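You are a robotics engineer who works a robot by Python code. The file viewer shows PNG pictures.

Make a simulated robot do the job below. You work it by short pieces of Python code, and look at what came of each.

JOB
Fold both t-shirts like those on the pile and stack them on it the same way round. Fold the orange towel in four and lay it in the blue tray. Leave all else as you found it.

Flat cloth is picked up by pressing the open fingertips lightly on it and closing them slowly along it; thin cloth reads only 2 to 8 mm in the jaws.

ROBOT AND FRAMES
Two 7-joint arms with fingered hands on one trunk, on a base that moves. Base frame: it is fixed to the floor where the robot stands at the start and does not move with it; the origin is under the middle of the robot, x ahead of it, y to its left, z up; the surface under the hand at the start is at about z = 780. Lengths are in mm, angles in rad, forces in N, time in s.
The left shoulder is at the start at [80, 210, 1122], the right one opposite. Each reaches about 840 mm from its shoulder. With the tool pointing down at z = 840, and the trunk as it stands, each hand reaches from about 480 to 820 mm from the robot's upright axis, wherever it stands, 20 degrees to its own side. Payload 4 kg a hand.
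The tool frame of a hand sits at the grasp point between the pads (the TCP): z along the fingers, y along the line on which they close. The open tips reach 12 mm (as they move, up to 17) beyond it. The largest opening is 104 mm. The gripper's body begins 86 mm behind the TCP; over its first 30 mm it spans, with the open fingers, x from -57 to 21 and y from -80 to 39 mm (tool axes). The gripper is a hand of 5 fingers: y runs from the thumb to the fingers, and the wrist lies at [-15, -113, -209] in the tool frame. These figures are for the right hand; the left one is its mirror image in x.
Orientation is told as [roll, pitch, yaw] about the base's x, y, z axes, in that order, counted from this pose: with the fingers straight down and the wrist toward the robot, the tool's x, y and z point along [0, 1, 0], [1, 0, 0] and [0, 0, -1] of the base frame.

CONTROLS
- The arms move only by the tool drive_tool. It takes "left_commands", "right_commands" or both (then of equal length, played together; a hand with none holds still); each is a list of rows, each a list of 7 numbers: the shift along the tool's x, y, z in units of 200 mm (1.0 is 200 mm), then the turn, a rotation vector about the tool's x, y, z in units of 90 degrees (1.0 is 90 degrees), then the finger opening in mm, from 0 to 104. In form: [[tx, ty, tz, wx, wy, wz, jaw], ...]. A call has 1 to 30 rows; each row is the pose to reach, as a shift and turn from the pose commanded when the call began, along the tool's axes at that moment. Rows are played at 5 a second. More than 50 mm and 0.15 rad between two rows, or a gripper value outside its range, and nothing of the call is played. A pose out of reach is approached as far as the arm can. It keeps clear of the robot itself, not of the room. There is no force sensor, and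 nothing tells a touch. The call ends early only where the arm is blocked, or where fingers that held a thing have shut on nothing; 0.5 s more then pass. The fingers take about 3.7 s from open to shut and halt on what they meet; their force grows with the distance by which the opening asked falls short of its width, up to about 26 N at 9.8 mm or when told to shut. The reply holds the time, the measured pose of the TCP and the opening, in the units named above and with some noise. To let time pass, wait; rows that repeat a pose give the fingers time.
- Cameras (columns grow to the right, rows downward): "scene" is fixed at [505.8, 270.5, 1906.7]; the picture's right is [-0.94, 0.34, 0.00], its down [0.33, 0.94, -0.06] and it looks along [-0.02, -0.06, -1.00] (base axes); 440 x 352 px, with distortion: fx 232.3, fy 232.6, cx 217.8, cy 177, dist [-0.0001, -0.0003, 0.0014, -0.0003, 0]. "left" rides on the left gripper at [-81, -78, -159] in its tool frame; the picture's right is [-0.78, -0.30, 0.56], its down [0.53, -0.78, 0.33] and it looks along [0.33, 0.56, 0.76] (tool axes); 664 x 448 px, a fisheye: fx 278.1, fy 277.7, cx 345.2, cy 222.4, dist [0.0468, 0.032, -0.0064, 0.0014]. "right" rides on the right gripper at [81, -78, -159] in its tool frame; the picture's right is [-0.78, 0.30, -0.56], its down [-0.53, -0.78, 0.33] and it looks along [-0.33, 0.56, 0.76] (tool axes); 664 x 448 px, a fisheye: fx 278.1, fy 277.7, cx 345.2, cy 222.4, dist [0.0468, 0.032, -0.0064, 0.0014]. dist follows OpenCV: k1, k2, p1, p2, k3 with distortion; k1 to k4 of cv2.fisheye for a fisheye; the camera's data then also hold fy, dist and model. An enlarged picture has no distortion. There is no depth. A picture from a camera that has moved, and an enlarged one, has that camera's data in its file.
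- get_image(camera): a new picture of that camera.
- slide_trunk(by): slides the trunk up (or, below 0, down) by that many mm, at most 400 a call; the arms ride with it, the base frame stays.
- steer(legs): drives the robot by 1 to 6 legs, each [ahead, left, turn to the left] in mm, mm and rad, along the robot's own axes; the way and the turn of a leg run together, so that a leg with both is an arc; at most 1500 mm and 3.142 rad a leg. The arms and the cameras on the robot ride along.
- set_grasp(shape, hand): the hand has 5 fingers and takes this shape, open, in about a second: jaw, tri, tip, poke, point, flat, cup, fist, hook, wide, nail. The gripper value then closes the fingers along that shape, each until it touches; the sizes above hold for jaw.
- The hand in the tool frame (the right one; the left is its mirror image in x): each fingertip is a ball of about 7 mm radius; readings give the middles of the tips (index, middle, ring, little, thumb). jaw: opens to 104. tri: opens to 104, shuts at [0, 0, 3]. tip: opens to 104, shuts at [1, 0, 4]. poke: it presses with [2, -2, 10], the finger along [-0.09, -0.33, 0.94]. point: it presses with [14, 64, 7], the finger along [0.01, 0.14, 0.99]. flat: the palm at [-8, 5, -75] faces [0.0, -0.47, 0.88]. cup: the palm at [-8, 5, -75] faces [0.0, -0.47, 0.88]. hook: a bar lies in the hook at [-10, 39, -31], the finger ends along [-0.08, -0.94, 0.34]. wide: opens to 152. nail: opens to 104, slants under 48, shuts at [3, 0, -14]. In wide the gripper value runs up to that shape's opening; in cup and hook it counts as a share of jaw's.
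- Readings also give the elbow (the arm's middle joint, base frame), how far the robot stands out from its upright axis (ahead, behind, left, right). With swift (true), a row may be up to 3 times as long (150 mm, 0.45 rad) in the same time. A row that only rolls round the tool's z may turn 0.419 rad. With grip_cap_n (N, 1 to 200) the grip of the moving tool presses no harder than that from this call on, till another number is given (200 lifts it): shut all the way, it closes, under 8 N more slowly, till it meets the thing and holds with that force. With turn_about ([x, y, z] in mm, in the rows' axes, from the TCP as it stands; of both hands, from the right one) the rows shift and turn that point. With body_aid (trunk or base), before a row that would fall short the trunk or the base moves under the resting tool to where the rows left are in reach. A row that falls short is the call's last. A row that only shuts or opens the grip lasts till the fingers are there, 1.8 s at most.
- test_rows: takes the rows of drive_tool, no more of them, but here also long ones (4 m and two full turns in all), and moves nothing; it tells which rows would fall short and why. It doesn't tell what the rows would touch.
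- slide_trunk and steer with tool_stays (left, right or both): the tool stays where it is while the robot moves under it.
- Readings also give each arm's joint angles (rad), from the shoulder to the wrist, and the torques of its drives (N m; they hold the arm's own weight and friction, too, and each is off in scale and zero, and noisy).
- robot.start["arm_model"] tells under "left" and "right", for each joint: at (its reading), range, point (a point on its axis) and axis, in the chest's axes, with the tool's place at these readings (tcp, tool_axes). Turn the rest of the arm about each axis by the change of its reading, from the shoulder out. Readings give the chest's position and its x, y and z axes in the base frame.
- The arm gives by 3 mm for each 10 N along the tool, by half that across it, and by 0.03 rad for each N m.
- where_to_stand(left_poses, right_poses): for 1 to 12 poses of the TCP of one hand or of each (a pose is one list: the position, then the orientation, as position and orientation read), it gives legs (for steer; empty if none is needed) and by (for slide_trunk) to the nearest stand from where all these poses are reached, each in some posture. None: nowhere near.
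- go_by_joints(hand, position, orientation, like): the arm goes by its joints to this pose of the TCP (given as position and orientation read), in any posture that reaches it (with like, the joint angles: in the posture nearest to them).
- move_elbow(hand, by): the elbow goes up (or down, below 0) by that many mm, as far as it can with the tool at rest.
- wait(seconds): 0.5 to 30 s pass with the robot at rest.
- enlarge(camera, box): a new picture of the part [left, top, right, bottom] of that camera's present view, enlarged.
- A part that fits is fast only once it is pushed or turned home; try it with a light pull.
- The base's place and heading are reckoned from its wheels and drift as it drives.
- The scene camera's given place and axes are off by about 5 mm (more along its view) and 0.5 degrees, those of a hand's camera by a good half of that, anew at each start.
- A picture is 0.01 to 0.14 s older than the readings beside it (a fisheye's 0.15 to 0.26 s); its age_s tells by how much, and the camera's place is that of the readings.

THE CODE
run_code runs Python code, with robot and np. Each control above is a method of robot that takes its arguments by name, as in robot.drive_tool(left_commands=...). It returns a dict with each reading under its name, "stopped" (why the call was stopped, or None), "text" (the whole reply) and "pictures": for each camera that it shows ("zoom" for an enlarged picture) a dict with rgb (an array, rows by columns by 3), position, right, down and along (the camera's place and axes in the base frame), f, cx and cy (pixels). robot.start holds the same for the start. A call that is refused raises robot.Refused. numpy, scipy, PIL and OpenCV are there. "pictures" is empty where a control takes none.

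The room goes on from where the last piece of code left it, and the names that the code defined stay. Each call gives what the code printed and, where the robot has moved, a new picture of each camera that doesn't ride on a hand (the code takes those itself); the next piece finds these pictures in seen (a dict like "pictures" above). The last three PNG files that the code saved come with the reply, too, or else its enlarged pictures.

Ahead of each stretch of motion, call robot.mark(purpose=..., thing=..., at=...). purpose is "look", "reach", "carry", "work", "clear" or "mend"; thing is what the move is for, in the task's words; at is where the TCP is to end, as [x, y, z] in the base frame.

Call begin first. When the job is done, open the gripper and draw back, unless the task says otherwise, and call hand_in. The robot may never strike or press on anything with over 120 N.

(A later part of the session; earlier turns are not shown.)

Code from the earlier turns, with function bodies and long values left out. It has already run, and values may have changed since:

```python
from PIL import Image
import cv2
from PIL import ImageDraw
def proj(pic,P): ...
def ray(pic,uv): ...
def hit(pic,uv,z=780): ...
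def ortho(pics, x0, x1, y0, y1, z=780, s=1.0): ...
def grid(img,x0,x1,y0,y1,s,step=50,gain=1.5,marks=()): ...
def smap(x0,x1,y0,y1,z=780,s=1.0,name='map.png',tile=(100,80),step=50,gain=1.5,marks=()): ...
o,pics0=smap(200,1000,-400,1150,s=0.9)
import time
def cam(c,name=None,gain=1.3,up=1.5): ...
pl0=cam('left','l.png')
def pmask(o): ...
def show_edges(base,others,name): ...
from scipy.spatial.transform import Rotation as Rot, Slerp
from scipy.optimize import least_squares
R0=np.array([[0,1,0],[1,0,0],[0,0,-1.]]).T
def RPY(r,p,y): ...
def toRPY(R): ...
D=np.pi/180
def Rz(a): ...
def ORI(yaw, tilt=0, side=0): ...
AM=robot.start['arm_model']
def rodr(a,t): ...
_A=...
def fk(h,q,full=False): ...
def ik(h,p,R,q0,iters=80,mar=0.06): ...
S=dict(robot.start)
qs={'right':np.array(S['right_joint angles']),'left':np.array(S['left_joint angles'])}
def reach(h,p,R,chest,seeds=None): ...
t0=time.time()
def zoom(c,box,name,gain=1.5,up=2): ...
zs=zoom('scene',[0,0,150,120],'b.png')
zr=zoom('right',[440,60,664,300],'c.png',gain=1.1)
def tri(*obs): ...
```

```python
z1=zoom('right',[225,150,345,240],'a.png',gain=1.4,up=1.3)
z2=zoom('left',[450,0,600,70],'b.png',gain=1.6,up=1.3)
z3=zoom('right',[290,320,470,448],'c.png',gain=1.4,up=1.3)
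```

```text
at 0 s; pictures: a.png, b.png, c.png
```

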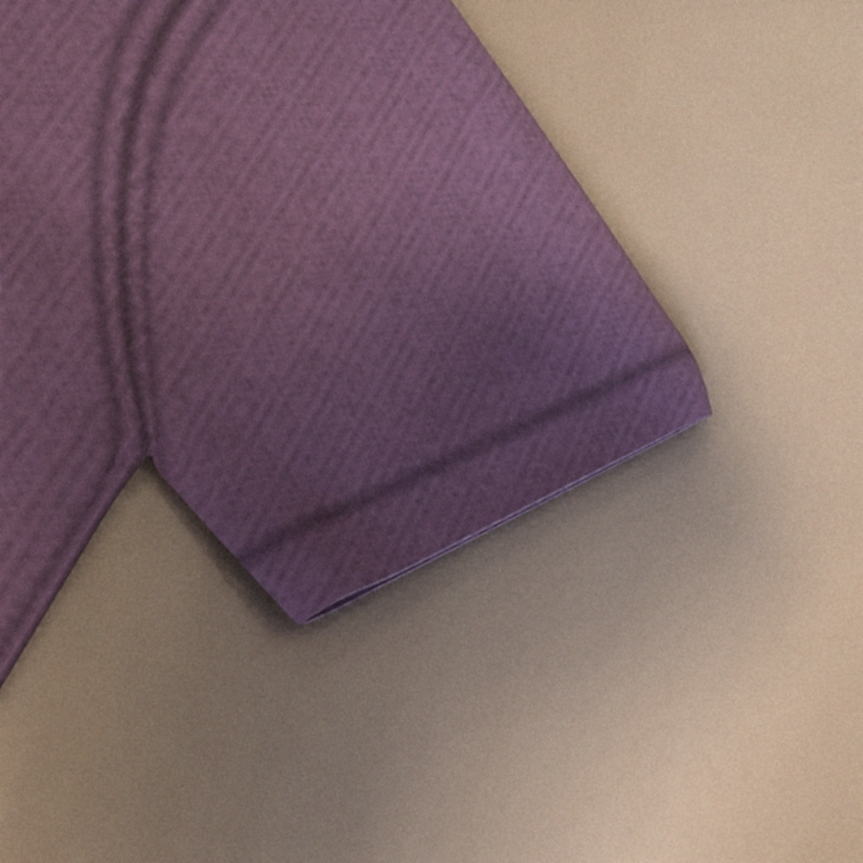

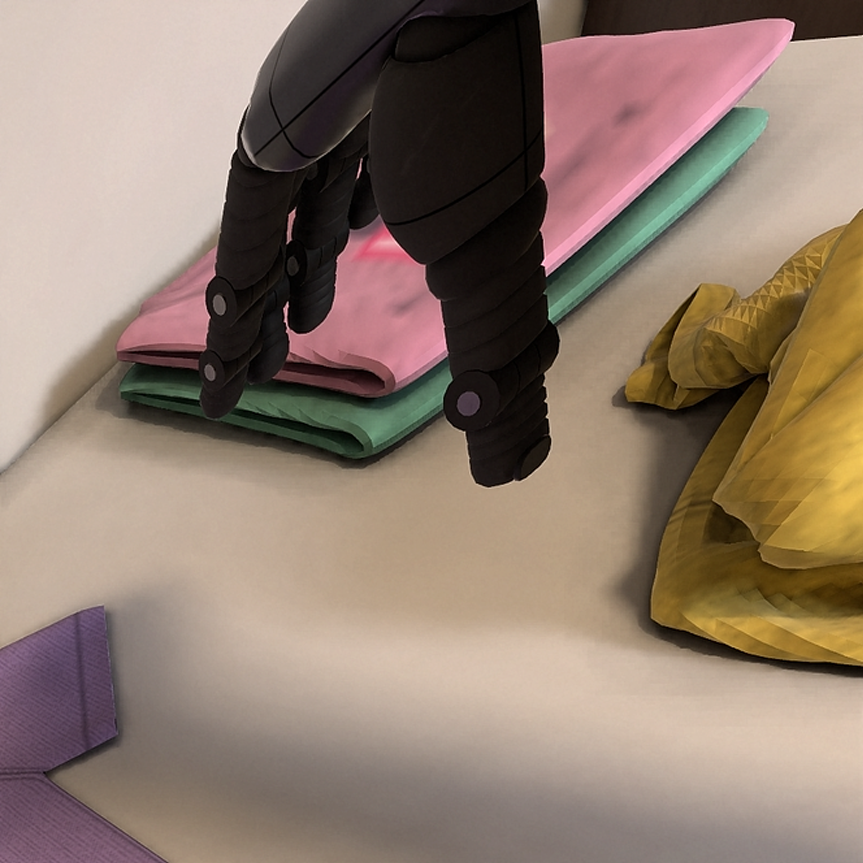

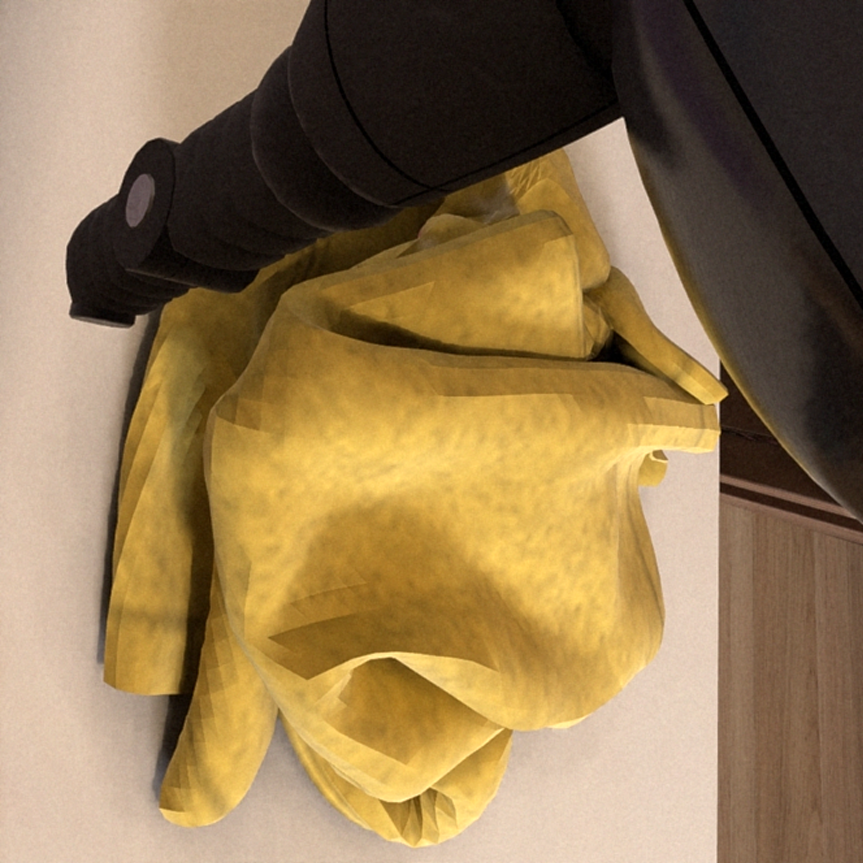

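```python
pp=[p for p in pics0]
def scene_obs(x,y,z=780):
    sp=robot.start['pictures']['scene']; return (sp,tuple(proj(sp,[x,y,z])))
print('pink near-left top',tri(scene_obs(659,-114),(z2,(388/1.3,378/1.3))),'pink near-right',tri(scene_obs(677,-287),(z2,(790/1.3,22/1.3))),'green',tri(scene_obs(652,-97),(z2,(368/1.3,440/1.3))))
print('pink far-left',tri(scene_obs(852,-88),(z2,(120/1.3,345/1.3))))
CMD={}
def sync(r,hands=('left','right')):
    for h in hands: CMD[h]=[np.array(r[h+'_position'],float),RPY(*r[h+'_orientation']),float(CMD[h][2]) if h in CMD else 104.]
def upd(r):
    global S
    S={**S,**{k:v for k,v in r.items() if k!='pictures'}}
sync(robot.start)
def torows(h,poses):
    p0,Rr,_=CMD[h]
    return [[*map(float,Rr.T@(np.array(p)-p0)/200),*map(float,Rot.from_matrix(Rr.T@R).as_rotvec()/(np.pi/2)),float(np.clip(j,0,152))] for p,R,j in poses]
def st(r=None,tips=False):
    r=r or S
    for h in('left','right'):
        print(h,np.round(r[h+'_position'],1),'rpy',np.round(np.array(r[h+'_orientation'])/D,1),'grip',r[h+'_grip_width'],'err',np.round(np.array(r[h+'_position'])-CMD[h][0],1),'q',np.round(r[h+'_joint angles'],2),'elb',np.round(r[h+'_elbow']))
        if tips: print('   tips',r[h+'_fingertips'],'tq',r[h+'_joint torques'])
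    print('t',r['t'],'base',r['robot x, y, heading'],'chest',r['chest position'],'stopped',r.get('stopped'))
def play(L=None,Rr=None,**kw):
    n=max(len(L) if L else 0,len(Rr) if Rr else 0)
    if L: L=list(L)+[L[-1]]*(n-len(L))
    if Rr: Rr=list(Rr)+[Rr[-1]]*(n-len(Rr))
    nch=int(np.ceil(n/30)); k=int(np.ceil(n/nch))
    for i in range(0,n,k):
        a={}
        if L: a['left_commands']=torows('left',L[i:i+k])
        if Rr: a['right_commands']=torows('right',Rr[i:i+k])
        r=robot.drive_tool(**a,**kw); upd(r)
        if L: CMD['left']=[np.array(L[i:i+k][-1][0],float),L[i:i+k][-1][1],L[i:i+k][-1][2]]
        if Rr: CMD['right']=[np.array(Rr[i:i+k][-1][0],float),Rr[i:i+k][-1][1],Rr[i:i+k][-1][2]]
        if r['stopped']:
            print('STOPPED',r['stopped']); sync(r,[h for h,x in(('left',L),('right',Rr)) if x]); return r
    return r
from scipy.interpolate import PchipInterpolator
def dense(start,wps,m=400):
    W=[start]+list(wps)
    P=np.array([w[0] for w in W],float); Rs=Rot.from_matrix(np.array([w[1] for w in W])); J=np.array([w[2] for w in W],float)
    d=[max(np.linalg.norm(P[i+1]-P[i])/50,(Rs[i].inv()*Rs[i+1]).magnitude()/0.15,abs(J[i+1]-J[i])/8,1e-3) for i in range(len(W)-1)]
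    t=np.r_[0,np.cumsum(d)]; tt=np.linspace(0,t[-1],m)
    return PchipInterpolator(t,P)(tt),Slerp(t,Rs)(tt),np.interp(tt,t,J)
def cost(P,Rs,J,v,w):
    c=np.maximum.reduce([np.linalg.norm(np.diff(P,axis=0),axis=1)/v,(Rs[:-1].inv()*Rs[1:]).magnitude()/w,np.abs(np.diff(J))/8])+1e-9
    return np.r_[0,np.cumsum(c)]
def path(start,wps,v=40,w=0.13,n=None):
    P,Rs,J=dense(start,wps); c=cost(P,Rs,J,v,w)
    n=max(n or 0,int(np.ceil(c[-1]-1e-6)),1)
    s=np.linspace(0,c[-1],n+1)[1:]; sl=Slerp(c,Rs)
    return [(np.array([np.interp(x,c,P[:,k]) for k in range(3)]),sl(min(x,c[-1])).as_matrix(),float(np.interp(x,c,J))) for x in s]
def plan(L=None,Rr=None,v=40,w=0.13):
    a=path(CMD['left'],L,v,w) if L else None; b=path(CMD['right'],Rr,v,w) if Rr else None
    if a and b:
        n=max(len(a),len(b)); a=path(CMD['left'],L,v,w,n); b=path(CMD['right'],Rr,v,w,n)
    return a,b
def go(L=None,Rr=None,v=40,w=0.13,**kw):
    a,b=plan(L,Rr,v,w); return play(a,b,**kw)
def test(L=None,Rr=None):
    a={}
    n=max(len(L) if L else 0,len(Rr) if Rr else 0)
    idx=np.unique(np.linspace(0,n-1,min(n,30)).round().astype(int))
    if L: L=list(L)+[L[-1]]*(n-len(L)); a['left_commands']=torows('left',[L[i] for i in idx])
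    if Rr: Rr=list(Rr)+[Rr[-1]]*(n-len(Rr)); a['right_commands']=torows('right',[Rr[i] for i in idx])
    return robot.test_rows(**a)['text']
class Fr:
    def __init__(s,O,ang): s.O=np.array(O,float); s.a=ang; s.u=np.array([np.cos(ang*D),np.sin(ang*D)]); s.v=np.array([-s.u[1],s.u[0]])
    def P(s,u,v,z): return np.r_[s.O+u*s.u+v*s.v,z]
    def uv(s,p): d=np.array(p[:2])-s.O; return np.array([d@s.u,d@s.v]).round(1)
F=Fr((347,256),4.0); F0=Fr((342.5,258.5),4.0)
for nme,p in dict(tipL=(660,540),lowL=(575,480),pitL=(590,444),hemL=(331,423),tipR=(697,25),lowR=(605,72),pitR=(614,111),hemR=(354,94),colL=(786,344),colR=(794,238),shL=(738,428),shR=(760,150)).items(): print(nme,F0.uv(p))
def emu(poses,dx,dy,dz=0): return [(np.array(p)-[dx,dy,dz],R,j) for p,R,j in poses]
for stand in [(120,200,0),(150,200,0),(150,200,-60),(180,200,0)]:
    Lp=[(F.P(335,240,880),ORI(-86),40),(F.P(335,240,792),ORI(-86),40),(F.P(335,90,930),ORI(-86,-15),0),(F.P(335,-60,800),ORI(-86,-30),0)]
    Rp=[(F.P(20,145,900),ORI(94),40),(F.P(20,145,792),ORI(94),40),(F.P(20,90,850),ORI(94,10),0),(F.P(20,30,800),ORI(94,20),0)]
    print(stand,test(emu(Lp,*stand),emu(Rp,*stand)))
```

```text
pink near-left top (array([653.6, -99.6, 820.9]), [0.4, 0.4]) pink near-right (array([ 670.5, -268.2,  819.2]), [0.8, 0.8]) green (array([649.3, -89.6, 801.8]), [0.3, 0.3])
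pink far-left (array([838.7, -79.1, 818.7]), [3.7, 3.7])
tipL [336.4 258.7]
lowL [247.4 204.7]
pitL [259.8 167.8]
hemL [  0.  164.9]
tipR [ 337.3 -257.7]
lowR [ 248.9 -204.4]
pitR [ 260.5 -166.1]
hemR [  -0.  -164.9]
colL [448.4  54.4]
colR [449.  -51.9]
shL [406.4 141.5]
shR [ 408.9 -137.4]
(120, 200, 0) left hand would fall short: row 1, 2, 3, 4 (row 1: joint 1, 2 at its end (1 is at the shoulder); short by 104.0 mm and 0.576 rad; the last pose is in reach with the trunk moved by -100.0 mm; with body_aid the robot looks for a place from which the rows are in reach)
left fingertips at the last pose, as now bent (base frame): [[562.0, -30.0, 769.0], [579.0, -29.0, 768.0], [597.0, -31.0, 771.0], [612.0, -37.0, 789.0], [561.0, 71.0, 829.0]]
right fingertips at the last pose, as now bent (base frame): [[234.0, 141.0, 817.0], [251.0, 144.0, 817.0], [268.0, 144.0, 820.0], [284.0, 136.0, 838.0], [248.0, 32.0, 778.0]]
(150, 200, 0) left hand would fall short: row 1, 2, 3, 4 (row 1: joint 1, 2 at its end (1 is at the shoulder); short by 78.0 mm and 0.454 rad; the last pose is in reach with the trunk moved by -100.0 mm; with body_aid the robot looks for a place from which the rows are in reach)
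left fingertips at the last pose, as now bent (base frame): [[532.0, -30.0, 769.0], [549.0, -29.0, 768.0], [567.0, -31.0, 771.0], [582.0, -37.0, 789.0], [531.0, 71.0, 829.0]]
right fingertips at the last pose, as now bent (base frame): [[204.0, 141.0, 817.0], [221.0, 144.0, 817.0], [238.0, 144.0, 820.0], [254.0, 136.0, 838.0], [218.0, 32.0, 778.0]]
(150, 200, -60) left hand would fall short: row 1, 2, 3, 4 (row 1: joint 1, 2 at its end (1 is at the shoulder); short by 90.0 mm and 0.611 rad; the last pose is in reach with the trunk moved by -50.0 mm; with body_aid the robot looks for a place from which the rows are in reach)
left fingertips at the last pose, as now bent (base frame): [[532.0, -30.0, 829.0], [549.0, -29.0, 828.0], [566.0, -31.0, 831.0], [582.0, -37.0, 849.0], [531.0, 71.0, 889.0]]
right fingertips at the last pose, as now bent (base frame): [[204.0, 141.0, 877.0], [221.0, 144.0, 877.0], [238.0, 144.0, 880.0], [254.0, 136.0, 898.0], [218.0, 32.0, 838.0]]
(180, 200, 0) left hand would fall short: row 1, 2, 3, 4 (row 1: joint 1, 2 at its end (1 is at the shoulder); short by 52.0 mm and 0.349 rad; the last pose is in reach with the trunk moved by -150.0 mm; with body_aid the robot looks for a place from which the rows are in reach)
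left fingertips at the last pose, as now bent (base frame): [[502.0, -30.0, 769.0], [519.0, -29.0, 768.0], [537.0, -31.0, 771.0], [552.0, -37.0, 789.0], [501.0, 71.0, 828.0]]
right fingertips at the last pose, as now bent (base frame): [[174.0, 141.0, 817.0], [191.0, 144.0, 816.0], [208.0, 144.0, 820.0], [224.0, 136.0, 837.0], [188.0, 32.0, 778.0]]
at 0 s; pictures: scene
```

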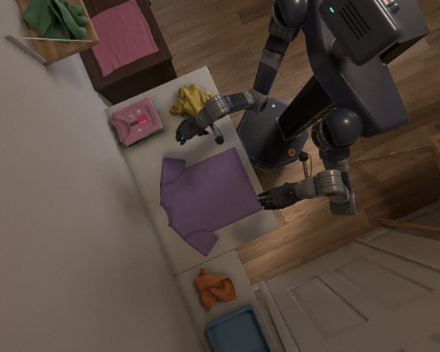

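```python
def margin(h,q):
    rg=_A[h]['rg']; return np.minimum(q-rg[:,0],rg[:,1]-q)
def base2chest(p,R,stand):
    x,y,hd,cz=stand; Q=Rz(-hd*D); return Q@(np.array(p)-[x,y,cz]),Q@R
def elbow(h,q): return fk(h,q,True)[2][3]
def ikbest(h,p,R,q0,stand,wq=0.0):
    pc,Rc=base2chest(p,R,stand); rg=_A[h]['rg']; mid=rg.mean(1); half=(rg[:,1]-rg[:,0])/2
    def f(q):
        pp,RR=fk(h,q)
        return np.r_[(pc-pp)/5,Rot.from_matrix(Rc@RR.T).as_rotvec()*60,0.6*((q-mid)/half)**3,wq*(q-q0)]
    s=least_squares(f,np.clip(q0,rg[:,0]+.02,rg[:,1]-.02),bounds=(rg[:,0]+.01,rg[:,1]-.01),max_nfev=40)
    return s.x,np.linalg.norm(s.fun[:6])
QN={'left':np.array([0.5,0.6,-0.5,1.6,0.3,-1.5,0]),'right':np.array([0.5,0.6,0.5,1.6,-0.3,-1.5,0])}
def chk(h,poses,stand,q0=None,verbose=True):
    q=QN[h] if q0 is None else q0; out=[]
    for p,R,*_ in poses:
        q,e=ikbest(h,p,R,q,stand,0.05); out.append((q,e))
        if verbose: print(' ',h[0],np.round(p),'q',q.round(2),'mar',margin(h,q).min().round(2),'e',round(e,2),'elb',elbow(h,q).round())
    return out
LA=[(F.P(335,240,860),ORI(-86),40),(F.P(335,240,792),ORI(-86),40),(F.P(335,90,910),ORI(-86,-15),0),(F.P(335,-45,800),ORI(-86,-35),0),
    (F.P(335,-240,792),ORI(-86),40),(F.P(335,45,800),ORI(-86,35),0),(F.P(400,70,795),ORI(-86),0),(F.P(20,70,810),ORI(-86),0)]
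RA=[(F.P(20,140,860),ORI(94),40),(F.P(20,140,792),ORI(94),40),(F.P(20,90,830),ORI(94,15),0),(F.P(20,45,800),ORI(94,35),0),
    (F.P(20,-140,792),ORI(94),40),(F.P(20,-45,800),ORI(94,-35),0),(F.P(400,-70,795),ORI(94),0),(F.P(20,-70,810),ORI(94),0)]
for stand in [(150,200,0,1122),(150,200,0,1040)]:
    print(stand); chk('left',LA,stand); chk('right',RA,stand)
```

```text
(150, 200, 0, 1122)
  l [664. 519. 860.] q [ 0.98  1.32 -1.34  1.04  1.88 -1.57 -1.46] mar 0.44 e 0.0 elb [223. 459. -79.]
  l [664. 519. 792.] q [ 0.96  1.19 -1.37  0.97  1.8  -1.5  -1.56] mar 0.51 e 0.0 elb [ 221.  447. -113.]
  l [675. 369. 910.] q [ 0.66  1.49 -1.39  1.27  1.74 -1.48 -0.9 ] mar 0.53 e 0.0 elb [301. 407. -28.]
  l [684. 234. 800.] q [ 0.06  1.36 -1.52  0.91  1.4  -1.45 -0.65] mar 0.55 e 0.0 elb [369. 247. -63.]
  l [698.  40. 792.] q [-0.21  1.14 -0.94  0.67  1.31 -1.12 -0.87] mar 0.63 e 0.0 elb [ 343.  167. -135.]
  l [678. 324. 800.] q [ 0.69  0.8  -0.93  0.95  1.88 -1.47 -1.6 ] mar 0.53 e 0.0 elb [ 228.  354. -216.]
  l [741. 354. 795.] q [ 0.49  1.17 -1.17  0.8   1.63 -1.38 -1.34] mar 0.63 e 0.0 elb [ 310.  353. -124.]
  l [362. 327. 810.] q [ 1.44  1.45 -2.19  2.41  1.39 -0.7  -0.62] mar 0.16 e 0.01 elb [102. 507. -25.]
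  r [357. 397. 860.] q [-0.22  0.99 -1.3   1.82  0.91 -1.3   0.21] mar 0.71 e 0.01 elb [ 325. -176. -168.]
  r [357. 397. 792.] q [-0.15  0.86 -1.44  1.75  0.79 -1.14  0.15] mar 0.82 e 0.0 elb [ 305. -196. -197.]
  r [361. 347. 830.] q [ 0.34  0.51 -1.51  2.04  0.76 -1.12 -0.22] mar 0.52 e 0.0 elb [ 209. -278. -262.]
  r [364. 302. 800.] q [ 0.97  0.8  -2.22  2.    1.51 -0.35 -0.96] mar 0.34 e 0.01 elb [ 191. -405. -201.]
  r [377. 118. 792.] q [ 1.21  1.18 -2.09  2.29  1.26 -0.9  -0.55] mar 0.27 e 0.01 elb [ 161. -481. -104.]
  r [370. 213. 800.] q [-0.03  1.4  -1.8   1.93  1.32 -1.39  0.36] mar 0.62 e 0.0 elb [ 375. -221.  -45.]
  r [751. 214. 795.] q [ 0.01  1.21 -0.97  0.52  1.5  -1.33 -1.32] mar 0.48 e 0.01 elb [ 354. -231. -117.]
  r [372. 188. 810.] q [ 0.88  0.99 -1.91  2.28  1.05 -1.08 -0.21] mar 0.29 e 0.01 elb [ 227. -420. -158.]
(150, 200, 0, 1040)
  l [664. 519. 860.] q [ 0.98  1.47 -1.29  1.06  1.99 -1.66 -1.36] mar 0.35 e 0.0 elb [229. 466. -34.]
  l [664. 519. 792.] q [ 0.98  1.35 -1.35  1.05  1.92 -1.57 -1.44] mar 0.44 e 0.0 elb [224. 462. -68.]
  l [675. 369. 910.] q [ 0.64  1.64 -1.29  1.22  1.84 -1.61 -0.86] mar 0.4 e 0.0 elb [308. 402.  17.]
  l [684. 234. 800.] q [ 0.08  1.54 -1.53  0.96  1.54 -1.56 -0.62] mar 0.45 e 0.0 elb [375. 252. -10.]
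  l [698.  40. 792.] q [-0.17  1.29 -1.02  0.76  1.4  -1.22 -0.74] mar 0.73 e 0.0 elb [362. 178. -93.]
  l [678. 324. 800.] q [ 0.73  0.9  -0.92  1.12  1.92 -1.48 -1.38] mar 0.52 e 0.02 elb [ 236.  372. -196.]
  l [741. 354. 795.] q [ 0.53  1.32 -1.2   0.89  1.74 -1.46 -1.21] mar 0.55 e 0.0 elb [319. 369. -80.]
  l [362. 327. 810.] q [ 1.51  1.35 -1.66  2.52  1.7  -1.13 -0.55] mar 0.05 e 0.02 elb [ 76. 502. -62.]
  r [357. 397. 860.] q [-0.22  1.38 -1.31  1.83  1.22 -1.26  0.37] mar 0.74 e 0.0 elb [ 369. -166.  -61.]
  r [357. 397. 792.] q [-0.19  1.22 -1.44  1.82  1.05 -1.16  0.34] mar 0.74 e 0.0 elb [ 358. -179. -105.]
  r [361. 347. 830.] q [ 0.18  1.04 -1.44  2.13  0.99 -1.05  0.22] mar 0.44 e 0.0 elb [ 329. -277. -152.]
  r [364. 302. 800.] q [ 0.93  0.78 -1.97  2.2   1.23 -0.59 -0.53] mar 0.36 e 0.01 elb [ 192. -396. -208.]
  r [377. 118. 792.] q [ 1.15  1.26 -1.7   2.41  1.53 -1.12 -0.42] mar 0.15 e 0.01 elb [ 176. -482.  -89.]
  r [370. 213. 800.] q [-0.03  1.6  -1.61  1.98  1.58 -1.49  0.37] mar 0.52 e 0.0 elb [ 378. -222.   11.]
  r [751. 214. 795.] q [ 0.07  1.34 -1.05  0.62  1.61 -1.42 -1.19] mar 0.59 e 0.0 elb [ 366. -248.  -77.]
  r [372. 188. 810.] q [ 0.72  1.26 -1.57  2.37  1.37 -1.15 -0.02] mar 0.2 e 0.01 elb [ 280. -415.  -91.]
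at 0 s; pictures: none, as the robot has not moved
```

```python
QN={h:np.array([0.5,1.0,-1.0,1.5,1.2,-1.4,-0.5]) for h in('left','right')}
robot.mark(purpose='reach',thing='purple t-shirt',at=[664,519,880])
r=robot.steer(legs=[[150,190,0]]); upd(r); sync(r); st()
if not r['stopped']:
    tgt=F.P(335,240,880)
    r=robot.go_by_joints(hand='left',position=list(map(float,tgt)),orientation=[0,0,float(-86*D)],like=[0.98,1.32,-1.34,1.04,1.88,-1.57,-1.46]); upd(r); sync(r); st()
pl=cam('left','l.png'); pr=cam('right','r.png')
```

```text
left [ 458.7  530.2 1018.5] rpy [-0.2  0.2  0.2] grip 103.7 err [0. 0. 0.] q [-1.56 -1.16  2.5   2.28  1.48 -1.96  0.4 ] elb [214. 668. 988.]
right [678.7 203.3 926.4] rpy [-0.1  0.1  0.1] grip 103.7 err [0. 0. 0.] q [-0.81  0.86  0.37  1.58 -0.56 -1.73  0.2 ] elb [371. 140. 911.]
t 2.4 base [151.2, 190.1, 0.001] chest [150.9, 190.5, 1121.6] stopped None
Traceback (most recent call last):
  File "code11", line 7, in <module>
    r=robot.go_by_joints(hand='left',position=list(map(float,tgt)),orientation=[0,0,float(-86*D)],like=[0.98,1.32,-1.34,1.04,1.88,-1.57,-1.46]); upd(r); sync(r); st()
Refused: it found no way there; nothing moved
at 2 s; pictures: scene
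```

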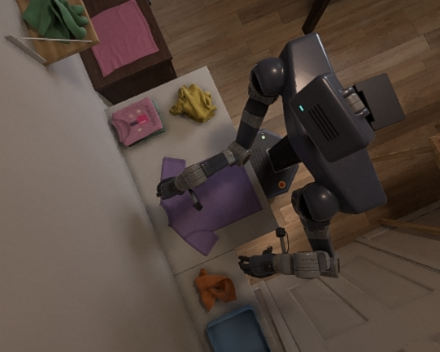

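```python
def STAND(): 
    b=S['robot x, y, heading']; c=S['chest position']; return (c[0],c[1],b[2]/D,c[2])
def w_fk(h,q):
    p,R,P,_=fk(h,q,True); c=np.array(S['chest position']); Q=np.array(S['chest axes']).T
    return Q@p+c,Q@R,P@Q.T+c
q0=np.array(S['left_joint angles'])
def jpath(h,q0,q1,show=False):
    a=w_fk(h,q0)[0]; b=w_fk(h,q1)[0]; dev=0; zmin=1e9
    for s in np.linspace(0,1,21):
        p,R,P=w_fk(h,q0+(q1-q0)*s); t=np.clip((p-a)@(b-a)/((b-a)@(b-a)+1e-9),0,1)
        dev=max(dev,np.linalg.norm(p-a-t*(b-a))); zmin=min(zmin,p[2])
        if show and round(s*20)%2==0: print(round(s,1),p.round(),'elb',P[3].round(),'wr',P[5].round())
    return round(dev),round(zmin-min(a[2],b[2]))
print(jpath('left',q0,np.array([0.98,1.32,-1.34,1.04,1.88,-1.57,-1.46]),True))
res=[]
rs=np.random.RandomState(1)
for tgt,yaw in [(F.P(335,240,900),-86),([600,530,930],-60),([560,530,950],-40),([560,530,950],0),([520,560,950],-20),([600,560,900],0),([600,560,900],-30)]:
    pc,Rc=base2chest(tgt,ORI(yaw),STAND())
    best=[]
    for i in range(25):
        qq=np.array([rs.uniform(-1,1.7),rs.uniform(0.1,1.3),rs.uniform(-1.5,1.5),1.6,rs.uniform(0,2),-1.5,rs.uniform(-1.5,1)])
        q,ok=ik('left',pc,Rc,qq,40,0.1)
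        if ok and q[1]>0.15: best.append((jpath('left',q0,q),q.round(2)))
    best.sort(key=lambda b:max(b[0][0]/200,-b[0][1]/50))
    print(np.round(tgt),yaw,best[:2])
```

```text
0.0 [ 457.  529. 1020.] elb [214. 668. 988.] wr [ 343.  544. 1229.]
0.1 [418. 515. 925.] elb [151. 618. 930.] wr [ 367.  604. 1140.]
0.2 [395. 454. 861.] elb [121. 548. 884.] wr [ 373.  622. 1029.]
0.3 [405. 370. 839.] elb [127. 475. 849.] wr [392. 589. 933.]
0.4 [444. 291. 858.] elb [167. 417. 828.] wr [441. 528. 882.]
0.5 [495. 235. 903.] elb [232. 386. 821.] wr [512. 473. 888.]
0.6 [543. 206. 950.] elb [306. 392. 831.] wr [584. 441. 935.]
0.7 [587. 205. 972.] elb [371. 434. 859.] wr [638. 437. 996.]
0.8 [631. 243. 955.] elb [409. 504. 906.] wr [ 673.  460. 1043.]
0.9 [668. 341. 908.] elb [410. 583. 968.] wr [ 688.  521. 1064.]
1.0 [664. 512. 860.] elb [ 373.  651. 1043.] wr [ 671.  627. 1069.]
(320, -21)
[664. 519. 900.] -86 [((285, -71), array([ 0.93,  1.25, -1.03,  1.04,  1.67, -1.77, -1.39])), ((285, -71), array([ 0.93,  1.25, -1.03,  1.04,  1.67, -1.77, -1.39]))]
[600 530 930] -60 [((234, -81), array([ 1.24,  1.12, -0.97,  1.53,  1.58, -1.7 , -0.86])), ((234, -81), array([ 1.23,  1.12, -0.97,  1.53,  1.57, -1.7 , -0.86]))]
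[560 530 950] -40 [((255, -67), array([ 1.58,  1.42, -1.31,  1.83,  1.79, -1.28, -0.49])), ((213, -87), array([ 1.44,  1.11, -1.01,  1.83,  1.52, -1.62, -0.46]))]
[560 530 950] 0 [((219, -81), array([ 1.54,  1.25, -1.2 ,  2.1 ,  1.18, -1.46,  0.41])), ((352, -49), array([ 1.65,  1.89, -1.59,  2.1 ,  1.5 , -0.82,  0.57]))]
[520 560 950] -20 [((206, -85), array([ 1.65,  1.06, -1.01,  2.01,  1.4 , -1.62, -0.2 ])), ((213, -92), array([ 1.56,  0.95, -0.88,  2.01,  1.32, -1.74, -0.23]))]
[600 560 900] 0 [((229, -52), array([ 1.5 ,  1.11, -1.28,  1.92,  1.04, -1.35,  0.25])), ((237, -48), array([ 1.51,  1.16, -1.32,  1.92,  1.07, -1.31,  0.28]))]
[600 560 900] -30 [((227, -59), array([ 1.39,  0.98, -1.02,  1.71,  1.28, -1.53, -0.46])), ((227, -61), array([ 1.38,  0.97, -1.  ,  1.71,  1.27, -1.55, -0.46]))]
at 2 s; pictures: none, as the robot has not moved
```

```python
from scipy.optimize import minimize
def obj(q):
    p,R,P=w_fk('left',q)
    a=w_fk('left',q0)[0]; dev=0; zmin=1e9
    for s in np.linspace(0,1,9):
        pp=w_fk('left',q0+(q-q0)*s)[0]; t=np.clip((pp-a)@(p-a)/((p-a)@(p-a)+1e-9),0,1)
        dev=max(dev,np.linalg.norm(pp-a-t*(p-a))); zmin=min(zmin,pp[2])
    sink=min(a[2],p[2])-zmin
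    ang=Rot.from_matrix(R@ORI(-80).T).magnitude()
    return (np.linalg.norm(p-[650,520,900])/100)**2+(ang/0.6)**2+(max(0,dev-170)/10)**2+(max(0,sink-35)/5)**2+(max(0,860-zmin)/5)**2+(np.maximum(0,0.15-margin('left',q))**2).sum()*400+max(0,0.45-q[1])**2*100
for init in ([0.9,0.6,-0.3,1.3,1.2,-1.8,-1.0],[1.3,0.8,-0.7,1.6,1.3,-1.7,-0.5]):
    s=minimize(obj,init,method='SLSQP',options=dict(maxiter=60)); q=s.x; p,R,P=w_fk('left',q)
    print(round(s.fun,2),q.round(2),p.round(),(toRPY(R)/D).round(),jpath('left',q0,q))
jpath('left',q0,q,True)
```

```text
1.7 [ 1.46  0.91 -1.21  1.88  1.61 -1.47 -1.01] [558. 444. 892.] [  9. -10. -71.] (175, -37)
1.69 [ 1.46  0.93 -1.2   1.9   1.6  -1.49 -1.01] [555. 447. 895.] [ 10.  -8. -72.] (176, -39)
0.0 [ 457.  529. 1020.] elb [214. 668. 988.] wr [ 343.  544. 1229.]
0.1 [410. 521. 931.] elb [139. 621. 939.] wr [ 348.  586. 1153.]
0.2 [380. 471. 874.] elb [ 97. 551. 899.] wr [ 339.  600. 1070.]
0.3 [386. 402. 856.] elb [ 92. 478. 866.] wr [ 338.  584. 1003.]
0.4 [423. 342. 874.] elb [123. 419. 841.] wr [361. 553. 966.]
0.5 [473. 308. 917.] elb [177. 389. 826.] wr [402. 530. 967.]
0.6 [518. 298. 965.] elb [238. 396. 821.] wr [444. 522. 999.]
0.7 [550. 305. 998.] elb [287. 437. 829.] wr [ 475.  526. 1046.]
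0.8 [571. 327. 999.] elb [307. 503. 851.] wr [ 491.  534. 1087.]
0.9 [578. 372. 962.] elb [290. 576. 887.] wr [ 497.  547. 1103.]
1.0 [555. 447. 895.] elb [236. 635. 936.] wr [ 490.  576. 1085.]
at 2 s; pictures: none, as the robot has not moved
```

```python
a,b=plan(None,[(F.P(20,-140,860),ORI(94),40)])
print(len(b),test(None,b+[(F.P(20,-140,792),ORI(94),40),(F.P(20,-90,830),ORI(94,-15),0),(F.P(20,-45,800),ORI(94,-35),0)]))
TG=np.array([680,100,900]); 
def obj(q):
    p,R,P=w_fk('left',q)
    a=w_fk('left',q0)[0]; dev=0; zmin=1e9
    for s in np.linspace(0,1,9):
        pp=w_fk('left',q0+(q-q0)*s)[0]; t=np.clip((pp-a)@(p-a)/((p-a)@(p-a)+1e-9),0,1)
        dev=max(dev,np.linalg.norm(pp-a-t*(p-a))); zmin=min(zmin,pp[2])
    sink=min(a[2],p[2])-zmin
    ang=Rot.from_matrix(R@ORI(-86).T).magnitude()
    return (np.linalg.norm(p-TG)/60)**2+(ang/0.3)**2+(max(0,dev-170)/10)**2+(max(0,sink-35)/5)**2+(max(0,850-zmin)/5)**2+(np.maximum(0,0.25-margin('left',q))**2).sum()*400+max(0,0.45-q[1])**2*100
s=minimize(obj,[-0.1,1.2,-0.9,0.9,1.3,-1.3,-0.8],method='SLSQP',options=dict(maxiter=80)); q=s.x; p,R,P=w_fk('left',q)
print(round(s.fun,2),q.round(2),p.round(),(toRPY(R)/D).round(),jpath('left',q0,q,True))
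```

```text
13 every row is in reach
right fingertips at the last pose, as now bent (base frame): [[360.0, 257.0, 765.0], [377.0, 258.0, 763.0], [394.0, 262.0, 766.0], [408.0, 272.0, 783.0], [373.0, 162.0, 832.0]]
0.0 [ 457.  529. 1020.] elb [214. 668. 988.] wr [ 343.  544. 1229.]
0.1 [436. 504. 932.] elb [164. 626. 935.] wr [ 373.  585. 1148.]
0.2 [422. 442. 869.] elb [136. 569. 892.] wr [ 389.  591. 1052.]
0.3 [425. 354. 843.] elb [132. 507. 858.] wr [407. 555. 970.]
0.4 [446. 261. 856.] elb [155. 449. 834.] wr [439. 490. 923.]
0.5 [474. 178. 901.] elb [200. 404. 822.] wr [484. 415. 921.]
0.6 [498. 114. 957.] elb [261. 379. 824.] wr [529. 350. 958.]
0.7 [514.  68. 997.] elb [330. 380. 839.] wr [ 563.  301. 1012.]
0.8 [ 533.   42. 1000.] elb [394. 406. 871.] wr [ 585.  268. 1058.]
0.9 [570.  50. 958.] elb [442. 453. 918.] wr [ 603.  255. 1076.]
1.0 [630. 116. 885.] elb [466. 513. 978.] wr [ 627.  274. 1064.]
1.47 [ 0.37  1.09 -1.21  1.45  1.5  -1.08 -0.62] [630. 116. 885.] [  1. -13. -85.] (172, -42)
at 2 s; pictures: scene
```

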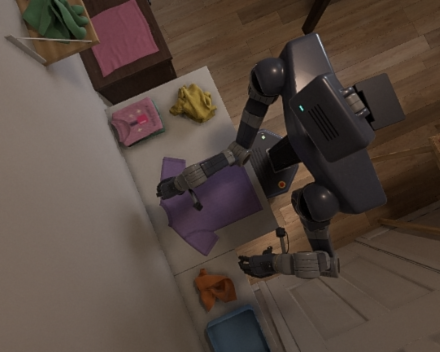

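```python
def keypts(h,p,R,j=104):
    sx=1 if h=='right' else -1; w=j/2+7
    K=np.array([[6,w,4],[-11,w,4],[-28,w,0],[-43,w,-19],[0,-w,2],[-57,39,-86],[21,39,-86],[-57,-80,-116],[21,-80,-116],[81,-78,-159],[-15,-113,-209]],float); K[:,0]*=sx
    return p+K@R.T
qL=q.copy()
lows=[keypts('left',*w_fk('left',q0+(qL-q0)*s)[:2],40)[:,2].min() for s in np.linspace(0,1,21)]
print(np.round(lows))
if min(lows)>810:
    robot.mark(purpose='reach',thing='purple t-shirt',at=[375,60,870])
    go([(CMD['left'][0],CMD['left'][1],40)],[(np.array([375,60,870.]),ORI(94),40)]); st(tips=True)
    p,R,_=w_fk('left',qL)
    robot.mark(purpose='reach',thing='purple t-shirt',at=p.round().tolist())
    r=robot.go_by_joints(hand='left',position=list(map(float,p)),orientation=list(map(float,toRPY(R))),like=list(map(float,qL))); upd(r); sync(r,['left']); st()
    pl=cam('left','l.png'); pr=cam('right','r.png')
```

```text
[1016.  965.  918.  877.  845.  824.  813.  813.  824.  845.  863.  884.
  910.  937.  963.  985.  982.  967.  943.  912.  877.]
left [ 457.3  529.3 1019.2] rpy [-0.1  0.1  0.2] grip 40.3 err [-1.4 -0.9  0.7] q [-1.56 -1.16  2.5   2.28  1.48 -1.96  0.4 ] elb [213. 668. 988.]
   tips [[-5.9, 27.6, 4.3], [10.8, 28.8, 4.0], [27.7, 27.9, -0.2], [42.0, 28.8, -12.8], [0.4, -27.8, 2.8]] tq [-0.19, -10.31, 2.64, -1.79, -0.36, 0.74, 0.05]
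right [374.2  58.4 869.8] rpy [-0.1 -0.1 94. ] grip 39.0 err [-0.8 -1.6 -0.2] q [ 1.45  0.45 -1.38  2.42  1.34 -2.01 -0.79] elb [ 226. -149.  850.]
   tips [[6.7, 27.0, 4.1], [-10.5, 26.1, 4.1], [-27.1, 27.7, -0.7], [-42.5, 29.8, -11.4], [-0.4, -27.4, 2.9]] tq [0.68, 2.0, 1.6, 3.22, 0.5, 0.65, 0.18]
t 6.4 base [151.2, 190.1, 0.001] chest [150.0, 189.4, 1121.6] stopped None
Traceback (most recent call last):
  File "code15", line 14, in <module>
    r=robot.go_by_joints(hand='left',position=list(map(float,p)),orientation=list(map(float,toRPY(R))),like=list(map(float,qL))); upd(r); sync(r,['left']); st()
Refused: it found no way there; nothing moved
at 6 s; pictures: scene
```

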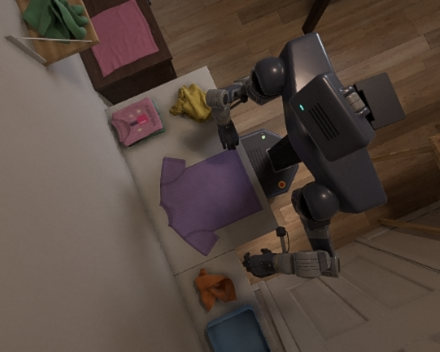

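```python
print(test([(np.array([630,116,885.]),ORI(-85),40)]))
done=False
for tgt,ori,like in [([660,200,900],[0,0,-86],None),([640,300,900],[0,0,-80],None),([600,400,900],[0,0,-70],None),([555,447,895],[10,-8,-72],[1.46,0.93,-1.2,1.9,1.6,-1.49,-1.01])]:
    print(tgt,test([(np.array(tgt,float),RPY(*(np.array(ori)*D)),40)]).split('\n')[0])
```

```text
left hand would fall short: row 1 (row 1: joint 1, 2 at its end (1 is at the shoulder); short by 332.0 mm and 1.065 rad; another posture of the arm reaches the last pose; with body_aid the robot looks for a place from which the rows are in reach)
left fingertips at the last pose, as now bent (base frame): [[626.0, 88.0, 882.0], [643.0, 88.0, 882.0], [659.0, 90.0, 886.0], [674.0, 90.0, 898.0], [627.0, 143.0, 883.0]]
[660, 200, 900] left hand would fall short: row 1 (row 1: joint 1, 2 at its end (1 is at the shoulder); short by 267.0 mm and 0.995 rad; another posture of the arm reaches the last pose; with body_aid the robot looks for a place from which the rows are in reach)
[640, 300, 900] left hand would fall short: row 1 (row 1: joint 1, 2 at its end (1 is at the shoulder); short by 159.0 mm and 0.698 rad; another posture of the arm reaches the last pose; with body_aid the robot looks for a place from which the rows are in reach)
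[600, 400, 900] left hand would fall short: row 1 (row 1: joint 1, 2 at its end (1 is at the shoulder); short by 47.0 mm and 0.262 rad; another posture of the arm reaches the last pose; with body_aid the robot looks for a place from which the rows are in reach)
[555, 447, 895] every row is in reach
at 6 s; pictures: scene
```

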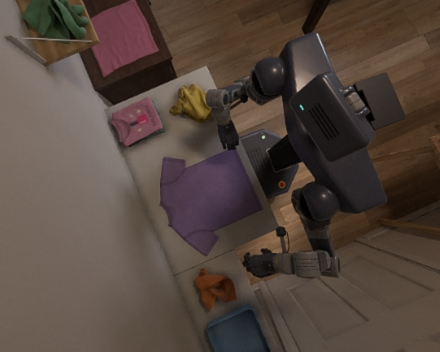

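```python
for tgt,ori in [([680,100,900],[0,0,-86]),([660,200,920],[0,0,-86]),([660,250,960],[0,0,-80]),([640,300,920],[0,0,-80]),([660,350,1000],[0,0,-60])]:
    try:
        robot.mark(purpose='reach',thing='purple t-shirt',at=tgt)
        r=robot.go_by_joints(hand='left',position=tgt,orientation=[float(x*D) for x in ori]); upd(r); sync(r,['left']); st(); print('ok',tgt); break
    except robot.Refused as e: print(tgt,e)
```

```text
[680, 100, 900] it found no way there; nothing moved
[660, 200, 920] it found no way there; nothing moved
[660, 250, 960] it found no way there; nothing moved
[640, 300, 920] it found no way there; nothing moved
[660, 350, 1000] it found no way there; nothing moved
at 6 s; pictures: scene
```

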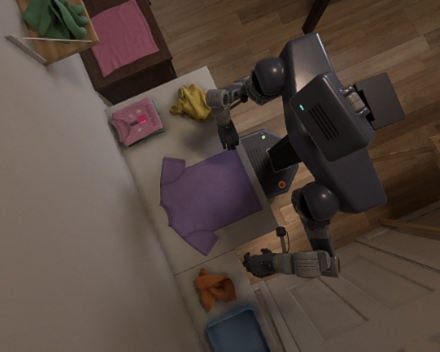

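```python
qS=np.array(S['left_joint angles']); print(qS)
def jcost(qa,q):
    a=w_fk('left',qa)[0]; p=w_fk('left',q)[0]; dev=0; zmin=1e9; low=1e9
    for s in np.linspace(0,1,9):
        pp,RR,_=w_fk('left',qa+(q-qa)*s); t=np.clip((pp-a)@(p-a)/((p-a)@(p-a)+1e-9),0,1)
        dev=max(dev,np.linalg.norm(pp-a-t*(p-a))); zmin=min(zmin,pp[2]); low=min(low,keypts('left',pp,RR,40)[:,2].min())
    return dev,min(a[2],p[2])-zmin,low
def obj(q):
    p,R,P=w_fk('left',q); dev,sink,low=jcost(qS,q)
    ang=Rot.from_matrix(R@ORI(-70).T).magnitude()
    return (np.linalg.norm(p-[640,300,920])/150)**2+(ang/0.8)**2+(max(0,dev-110)/10)**2+(max(0,sink-15)/5)**2+(max(0,850-low)/5)**2+(np.maximum(0,0.2-margin('left',q))**2).sum()*400+max(0,0.35-q[1])**2*100
cands=[]
for init in ([0.9,0.6,-0.3,1.6,1.2,-1.4,-0.5],[1.3,0.8,-0.7,1.9,1.3,-1.3,-0.5],[0.3,0.5,0,1.8,1.0,-1.3,0]):
    s=minimize(obj,init,method='SLSQP',options=dict(maxiter=80)); q=s.x; p,R,P=w_fk('left',q)
    print(round(s.fun,2),q.round(2),p.round(),(toRPY(R)/D).round(),np.round(jcost(qS,q))); cands.append(q)
jpath('left',qS,cands[0],True)
```

```text
[-1.562 -1.162  2.499  2.283  1.477 -1.958  0.396]
12.02 [ 1.13  0.72 -1.3   2.18  1.65 -1.81 -1.05] [400. 294. 883.] [   5.   -7. -118.] [120.  20. 838.]
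15.37 [ 1.4   0.66 -1.74  1.42  2.55 -1.78 -1.75] [432. 299. 883.] [   4.  -73. -113.] [127.  18. 837.]
1.19 [-1.46  0.34  1.8   2.06  0.8  -1.25 -1.37] [633. 295. 881.] [ 22. -37. -53.] [ 70.  15. 850.]
0.0 [ 455.  528. 1020.] elb [212. 667. 988.] wr [ 342.  542. 1229.]
0.1 [401. 512. 930.] elb [144. 626. 945.] wr [ 351.  572. 1156.]
0.2 [357. 455. 875.] elb [101. 566. 907.] wr [ 347.  576. 1080.]
0.3 [342. 378. 859.] elb [ 89. 501. 876.] wr [ 347.  554. 1020.]
0.4 [352. 306. 877.] elb [105. 443. 851.] wr [363. 517. 988.]
0.5 [376. 255. 913.] elb [146. 404. 833.] wr [392. 480. 988.]
0.6 [398. 226. 950.] elb [199. 392. 823.] wr [ 423.  454. 1014.]
0.7 [413. 215. 971.] elb [253. 410. 823.] wr [ 446.  437. 1051.]
0.8 [420. 220. 966.] elb [293. 454. 834.] wr [ 458.  424. 1083.]
0.9 [418. 245. 933.] elb [308. 517. 858.] wr [ 464.  415. 1094.]
1.0 [400. 294. 883.] elb [293. 582. 894.] wr [ 464.  416. 1077.]
at 6 s; pictures: none, as the robot has not moved
```

```python
q=cands[2]; jpath('left',qS,q,True); p,R,_=w_fk('left',q)
try:
    robot.mark(purpose='reach',thing='purple t-shirt',at=p.round().tolist())
    r=robot.go_by_joints(hand='left',position=list(map(float,p)),orientation=list(map(float,toRPY(R))),like=list(map(float,q))); upd(r); sync(r,['left']); st()
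    a,_=plan([(F.P(335,-235,860),ORI(-86),40)]); print(test(a+[(F.P(335,-235,792),ORI(-86),40)]))
except robot.Refused as e: print(e)
```

```text
0.0 [ 455.  528. 1020.] elb [212. 667. 988.] wr [ 342.  542. 1229.]
0.1 [471. 523. 995.] elb [209. 644. 950.] wr [ 354.  559. 1200.]
0.2 [486. 514. 970.] elb [207. 616. 916.] wr [ 365.  571. 1167.]
0.3 [503. 501. 944.] elb [205. 583. 886.] wr [ 377.  575. 1133.]
0.4 [519. 484. 920.] elb [204. 546. 861.] wr [ 388.  572. 1098.]
0.5 [537. 461. 898.] elb [204. 506. 842.] wr [ 399.  562. 1065.]
0.6 [555. 434. 881.] elb [205. 464. 829.] wr [ 410.  545. 1035.]
0.7 [573. 403. 869.] elb [208. 420. 823.] wr [ 421.  521. 1009.]
0.8 [593. 368. 864.] elb [211. 376. 823.] wr [432. 493. 989.]
0.9 [613. 332. 868.] elb [215. 333. 829.] wr [444. 460. 977.]
1.0 [633. 295. 881.] elb [220. 291. 841.] wr [455. 425. 972.]
it found no way there; nothing moved
at 6 s; pictures: scene
```

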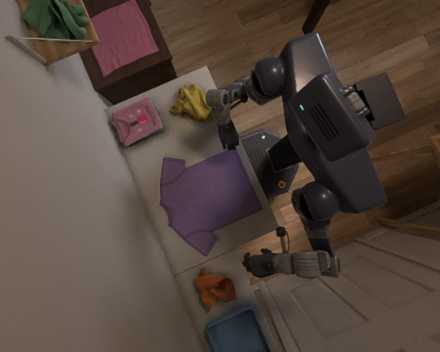

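```python
wp=[(*w_fk('left',qS+(cands[2]-qS)*s)[:2],40) for s in (0.25,0.5,0.75,1.0)]
a,_=plan(wp); print(len(a),test(a).split('\n')[0])
a2,_=plan(wp+[(F.P(335,-235,860),ORI(-86),40)]); print(len(a2),test(a2).split('\n')[0])
for ex in [([560,300,880],ORI(-60,40)),([500,250,880],ORI(-70,50)),([600,350,880],ORI(-30,45)),([520,400,870],ORI(-40,30))]:
    a3,_=plan([(np.array(ex[0],float),ex[1],40),(F.P(335,-235,860),ORI(-86),40)]); print(ex[0],len(a3),test(a3).split('\n')[0])
```

```text
10 every row is in reach
18 every row is in reach
[560, 300, 880] 17 left hand would fall short: row 12, 13, 14, 15, 16, 17 (row 12: joint 1 at its end (1 is at the shoulder); short by 40.0 mm and 0.122 rad; another posture of the arm reaches the last pose; with body_aid the robot looks for a place from which the rows are in reach)
[500, 250, 880] 19 every row is in reach
[600, 350, 880] 17 every row is in reach
[520, 400, 870] 17 every row is in reach
at 6 s; pictures: scene
```

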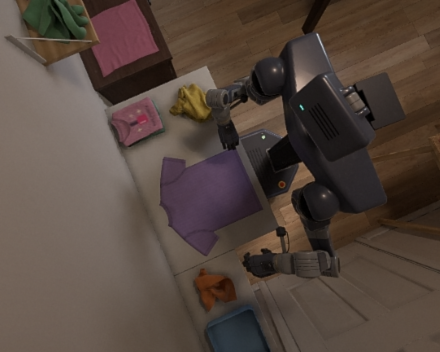

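```python
robot.mark(purpose='reach',thing='purple t-shirt',at=F.P(335,-235,850).round().tolist())
r=robot.slide_trunk(by=45); upd(r); sync(r)
wp2=[(w[0]+[0,0,45],w[1],40) for w in wp]
a,b=plan(wp2+[(F.P(335,-235,850),ORI(-86),40)],[(F.P(20,-140,850),ORI(94),40)])
t=test(a,b).split('\n')[0]; print(len(a),t)
if t.startswith('every'):
    play(a,b); st(tips=True); pl=cam('left','l.png'); pr=cam('right','r.png')
```

```text
18 every row is in reach
left [697.5  44.6 850.2] rpy [ -0.1   0.3 -85.9] grip 40.3 err [-0.1 -0.3  0.2] q [-0.7   1.05  0.62  0.76  0.07 -1.48 -1.22] elb [ 416.  229. 1004.]
   tips [[-5.9, 27.6, 4.3], [10.8, 28.8, 4.0], [27.7, 27.9, -0.2], [42.0, 28.8, -12.8], [0.4, -27.8, 2.8]] tq [0.22, 16.01, -0.97, 4.58, 0.71, 0.39, -0.02]
right [376.8 116.5 850.4] rpy [ 0.  -0.1 94. ] grip 39.0 err [ 0.1 -1.2  0.4] q [ 1.52  0.58 -1.98  2.33  1.05 -1.54 -0.75] elb [ 220. -193.  920.]
   tips [[6.7, 27.0, 4.1], [-10.5, 26.1, 4.1], [-27.1, 27.7, -0.7], [-42.5, 29.8, -11.4], [-0.4, -27.4, 2.9]] tq [1.14, 1.67, 2.0, 5.02, 0.56, 0.66, 0.13]
t 12.5 base [151.2, 190.1, 0.001] chest [151.3, 187.6, 1166.6] stopped None
at 12 s; pictures: scene, l.png, r.png
```

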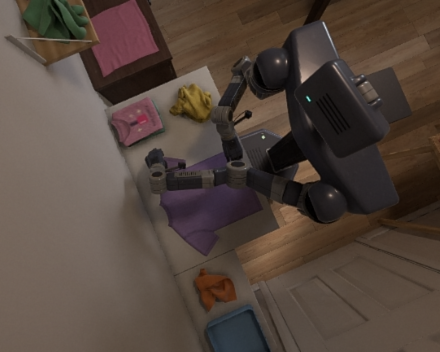

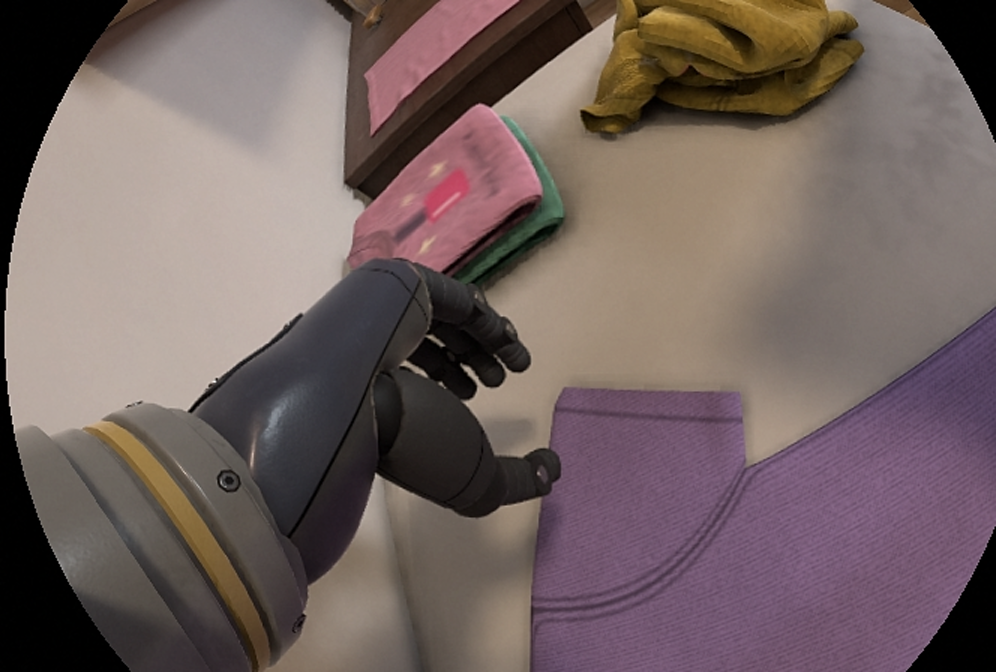

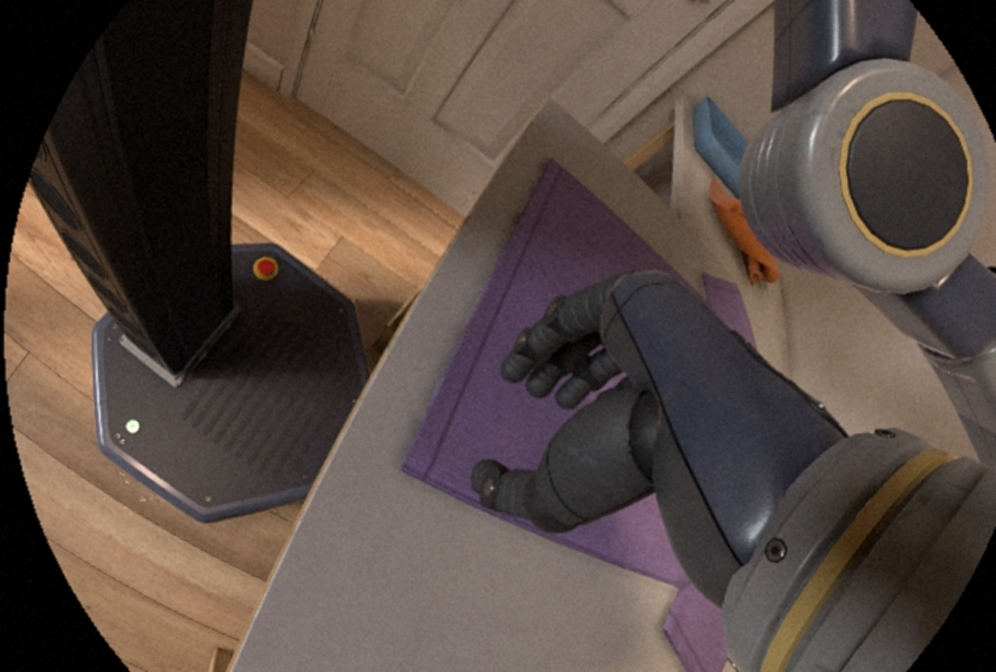

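```python
def tipsW(h,r=None):
    r=r or S; return np.array(r[h+'_position'])+np.array(r[h+'_fingertips'])@RPY(*r[h+'_orientation']).T
def hmap(h,c,half=120,z=783,s=3,name='a.png',marks=None,gain=1.5,pic=None,step=20):
    p=pic or robot.get_image(camera=h)['pictures'][h]
    x0,x1,y0,y1=c[0]-half,c[0]+half,c[1]-half,c[1]+half
    uv=proj(p,[[x,y,z] for x in (x0,c[0],x1) for y in (y0,c[1],y1)]); 
    b=[max(0,uv[:,0].min()),max(0,uv[:,1].min()),min(664,uv[:,0].max()),min(448,uv[:,1].max())]
    zp=p if pic else robot.enlarge(camera=h,box=[int(k) for k in b])['pictures']['zoom']
    o=ortho([zp],x0,x1,y0,y1,z,s); im=grid(o,x0,x1,y0,y1,s,step,gain,marks if marks is not None else tipsW(h))
    if name: im.save(name)
    return im
def side(ims,name):
    W=sum(i.size[0] for i in ims); H=max(i.size[1] for i in ims); o=Image.new('RGB',(W,H)); x=0
    for i in ims: o.paste(i,(x,0)); x+=i.size[0]
    o.save(name)
side([hmap('left',(670,70),name=None),hmap('right',(380,120),name=None)],'a.png')
ims=[]
for h in('left','right'):
    zp=robot.enlarge(camera=h,box=[270,180,420,360])['pictures']['zoom']
    im=Image.fromarray((zp['rgb']*1.8).clip(0,255).astype(np.uint8)); d=ImageDraw.Draw(im)
    for t in tipsW(h):
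        u,v=proj(zp,t); rr=7*zp['f']/np.linalg.norm(t-zp['position']); d.ellipse([u-rr,v-rr,u+rr,v+rr],outline=(255,0,0))
    ims.append(im)
side(ims,'b.png')
```

```text
at 12 s; pictures: a.png, b.png
```

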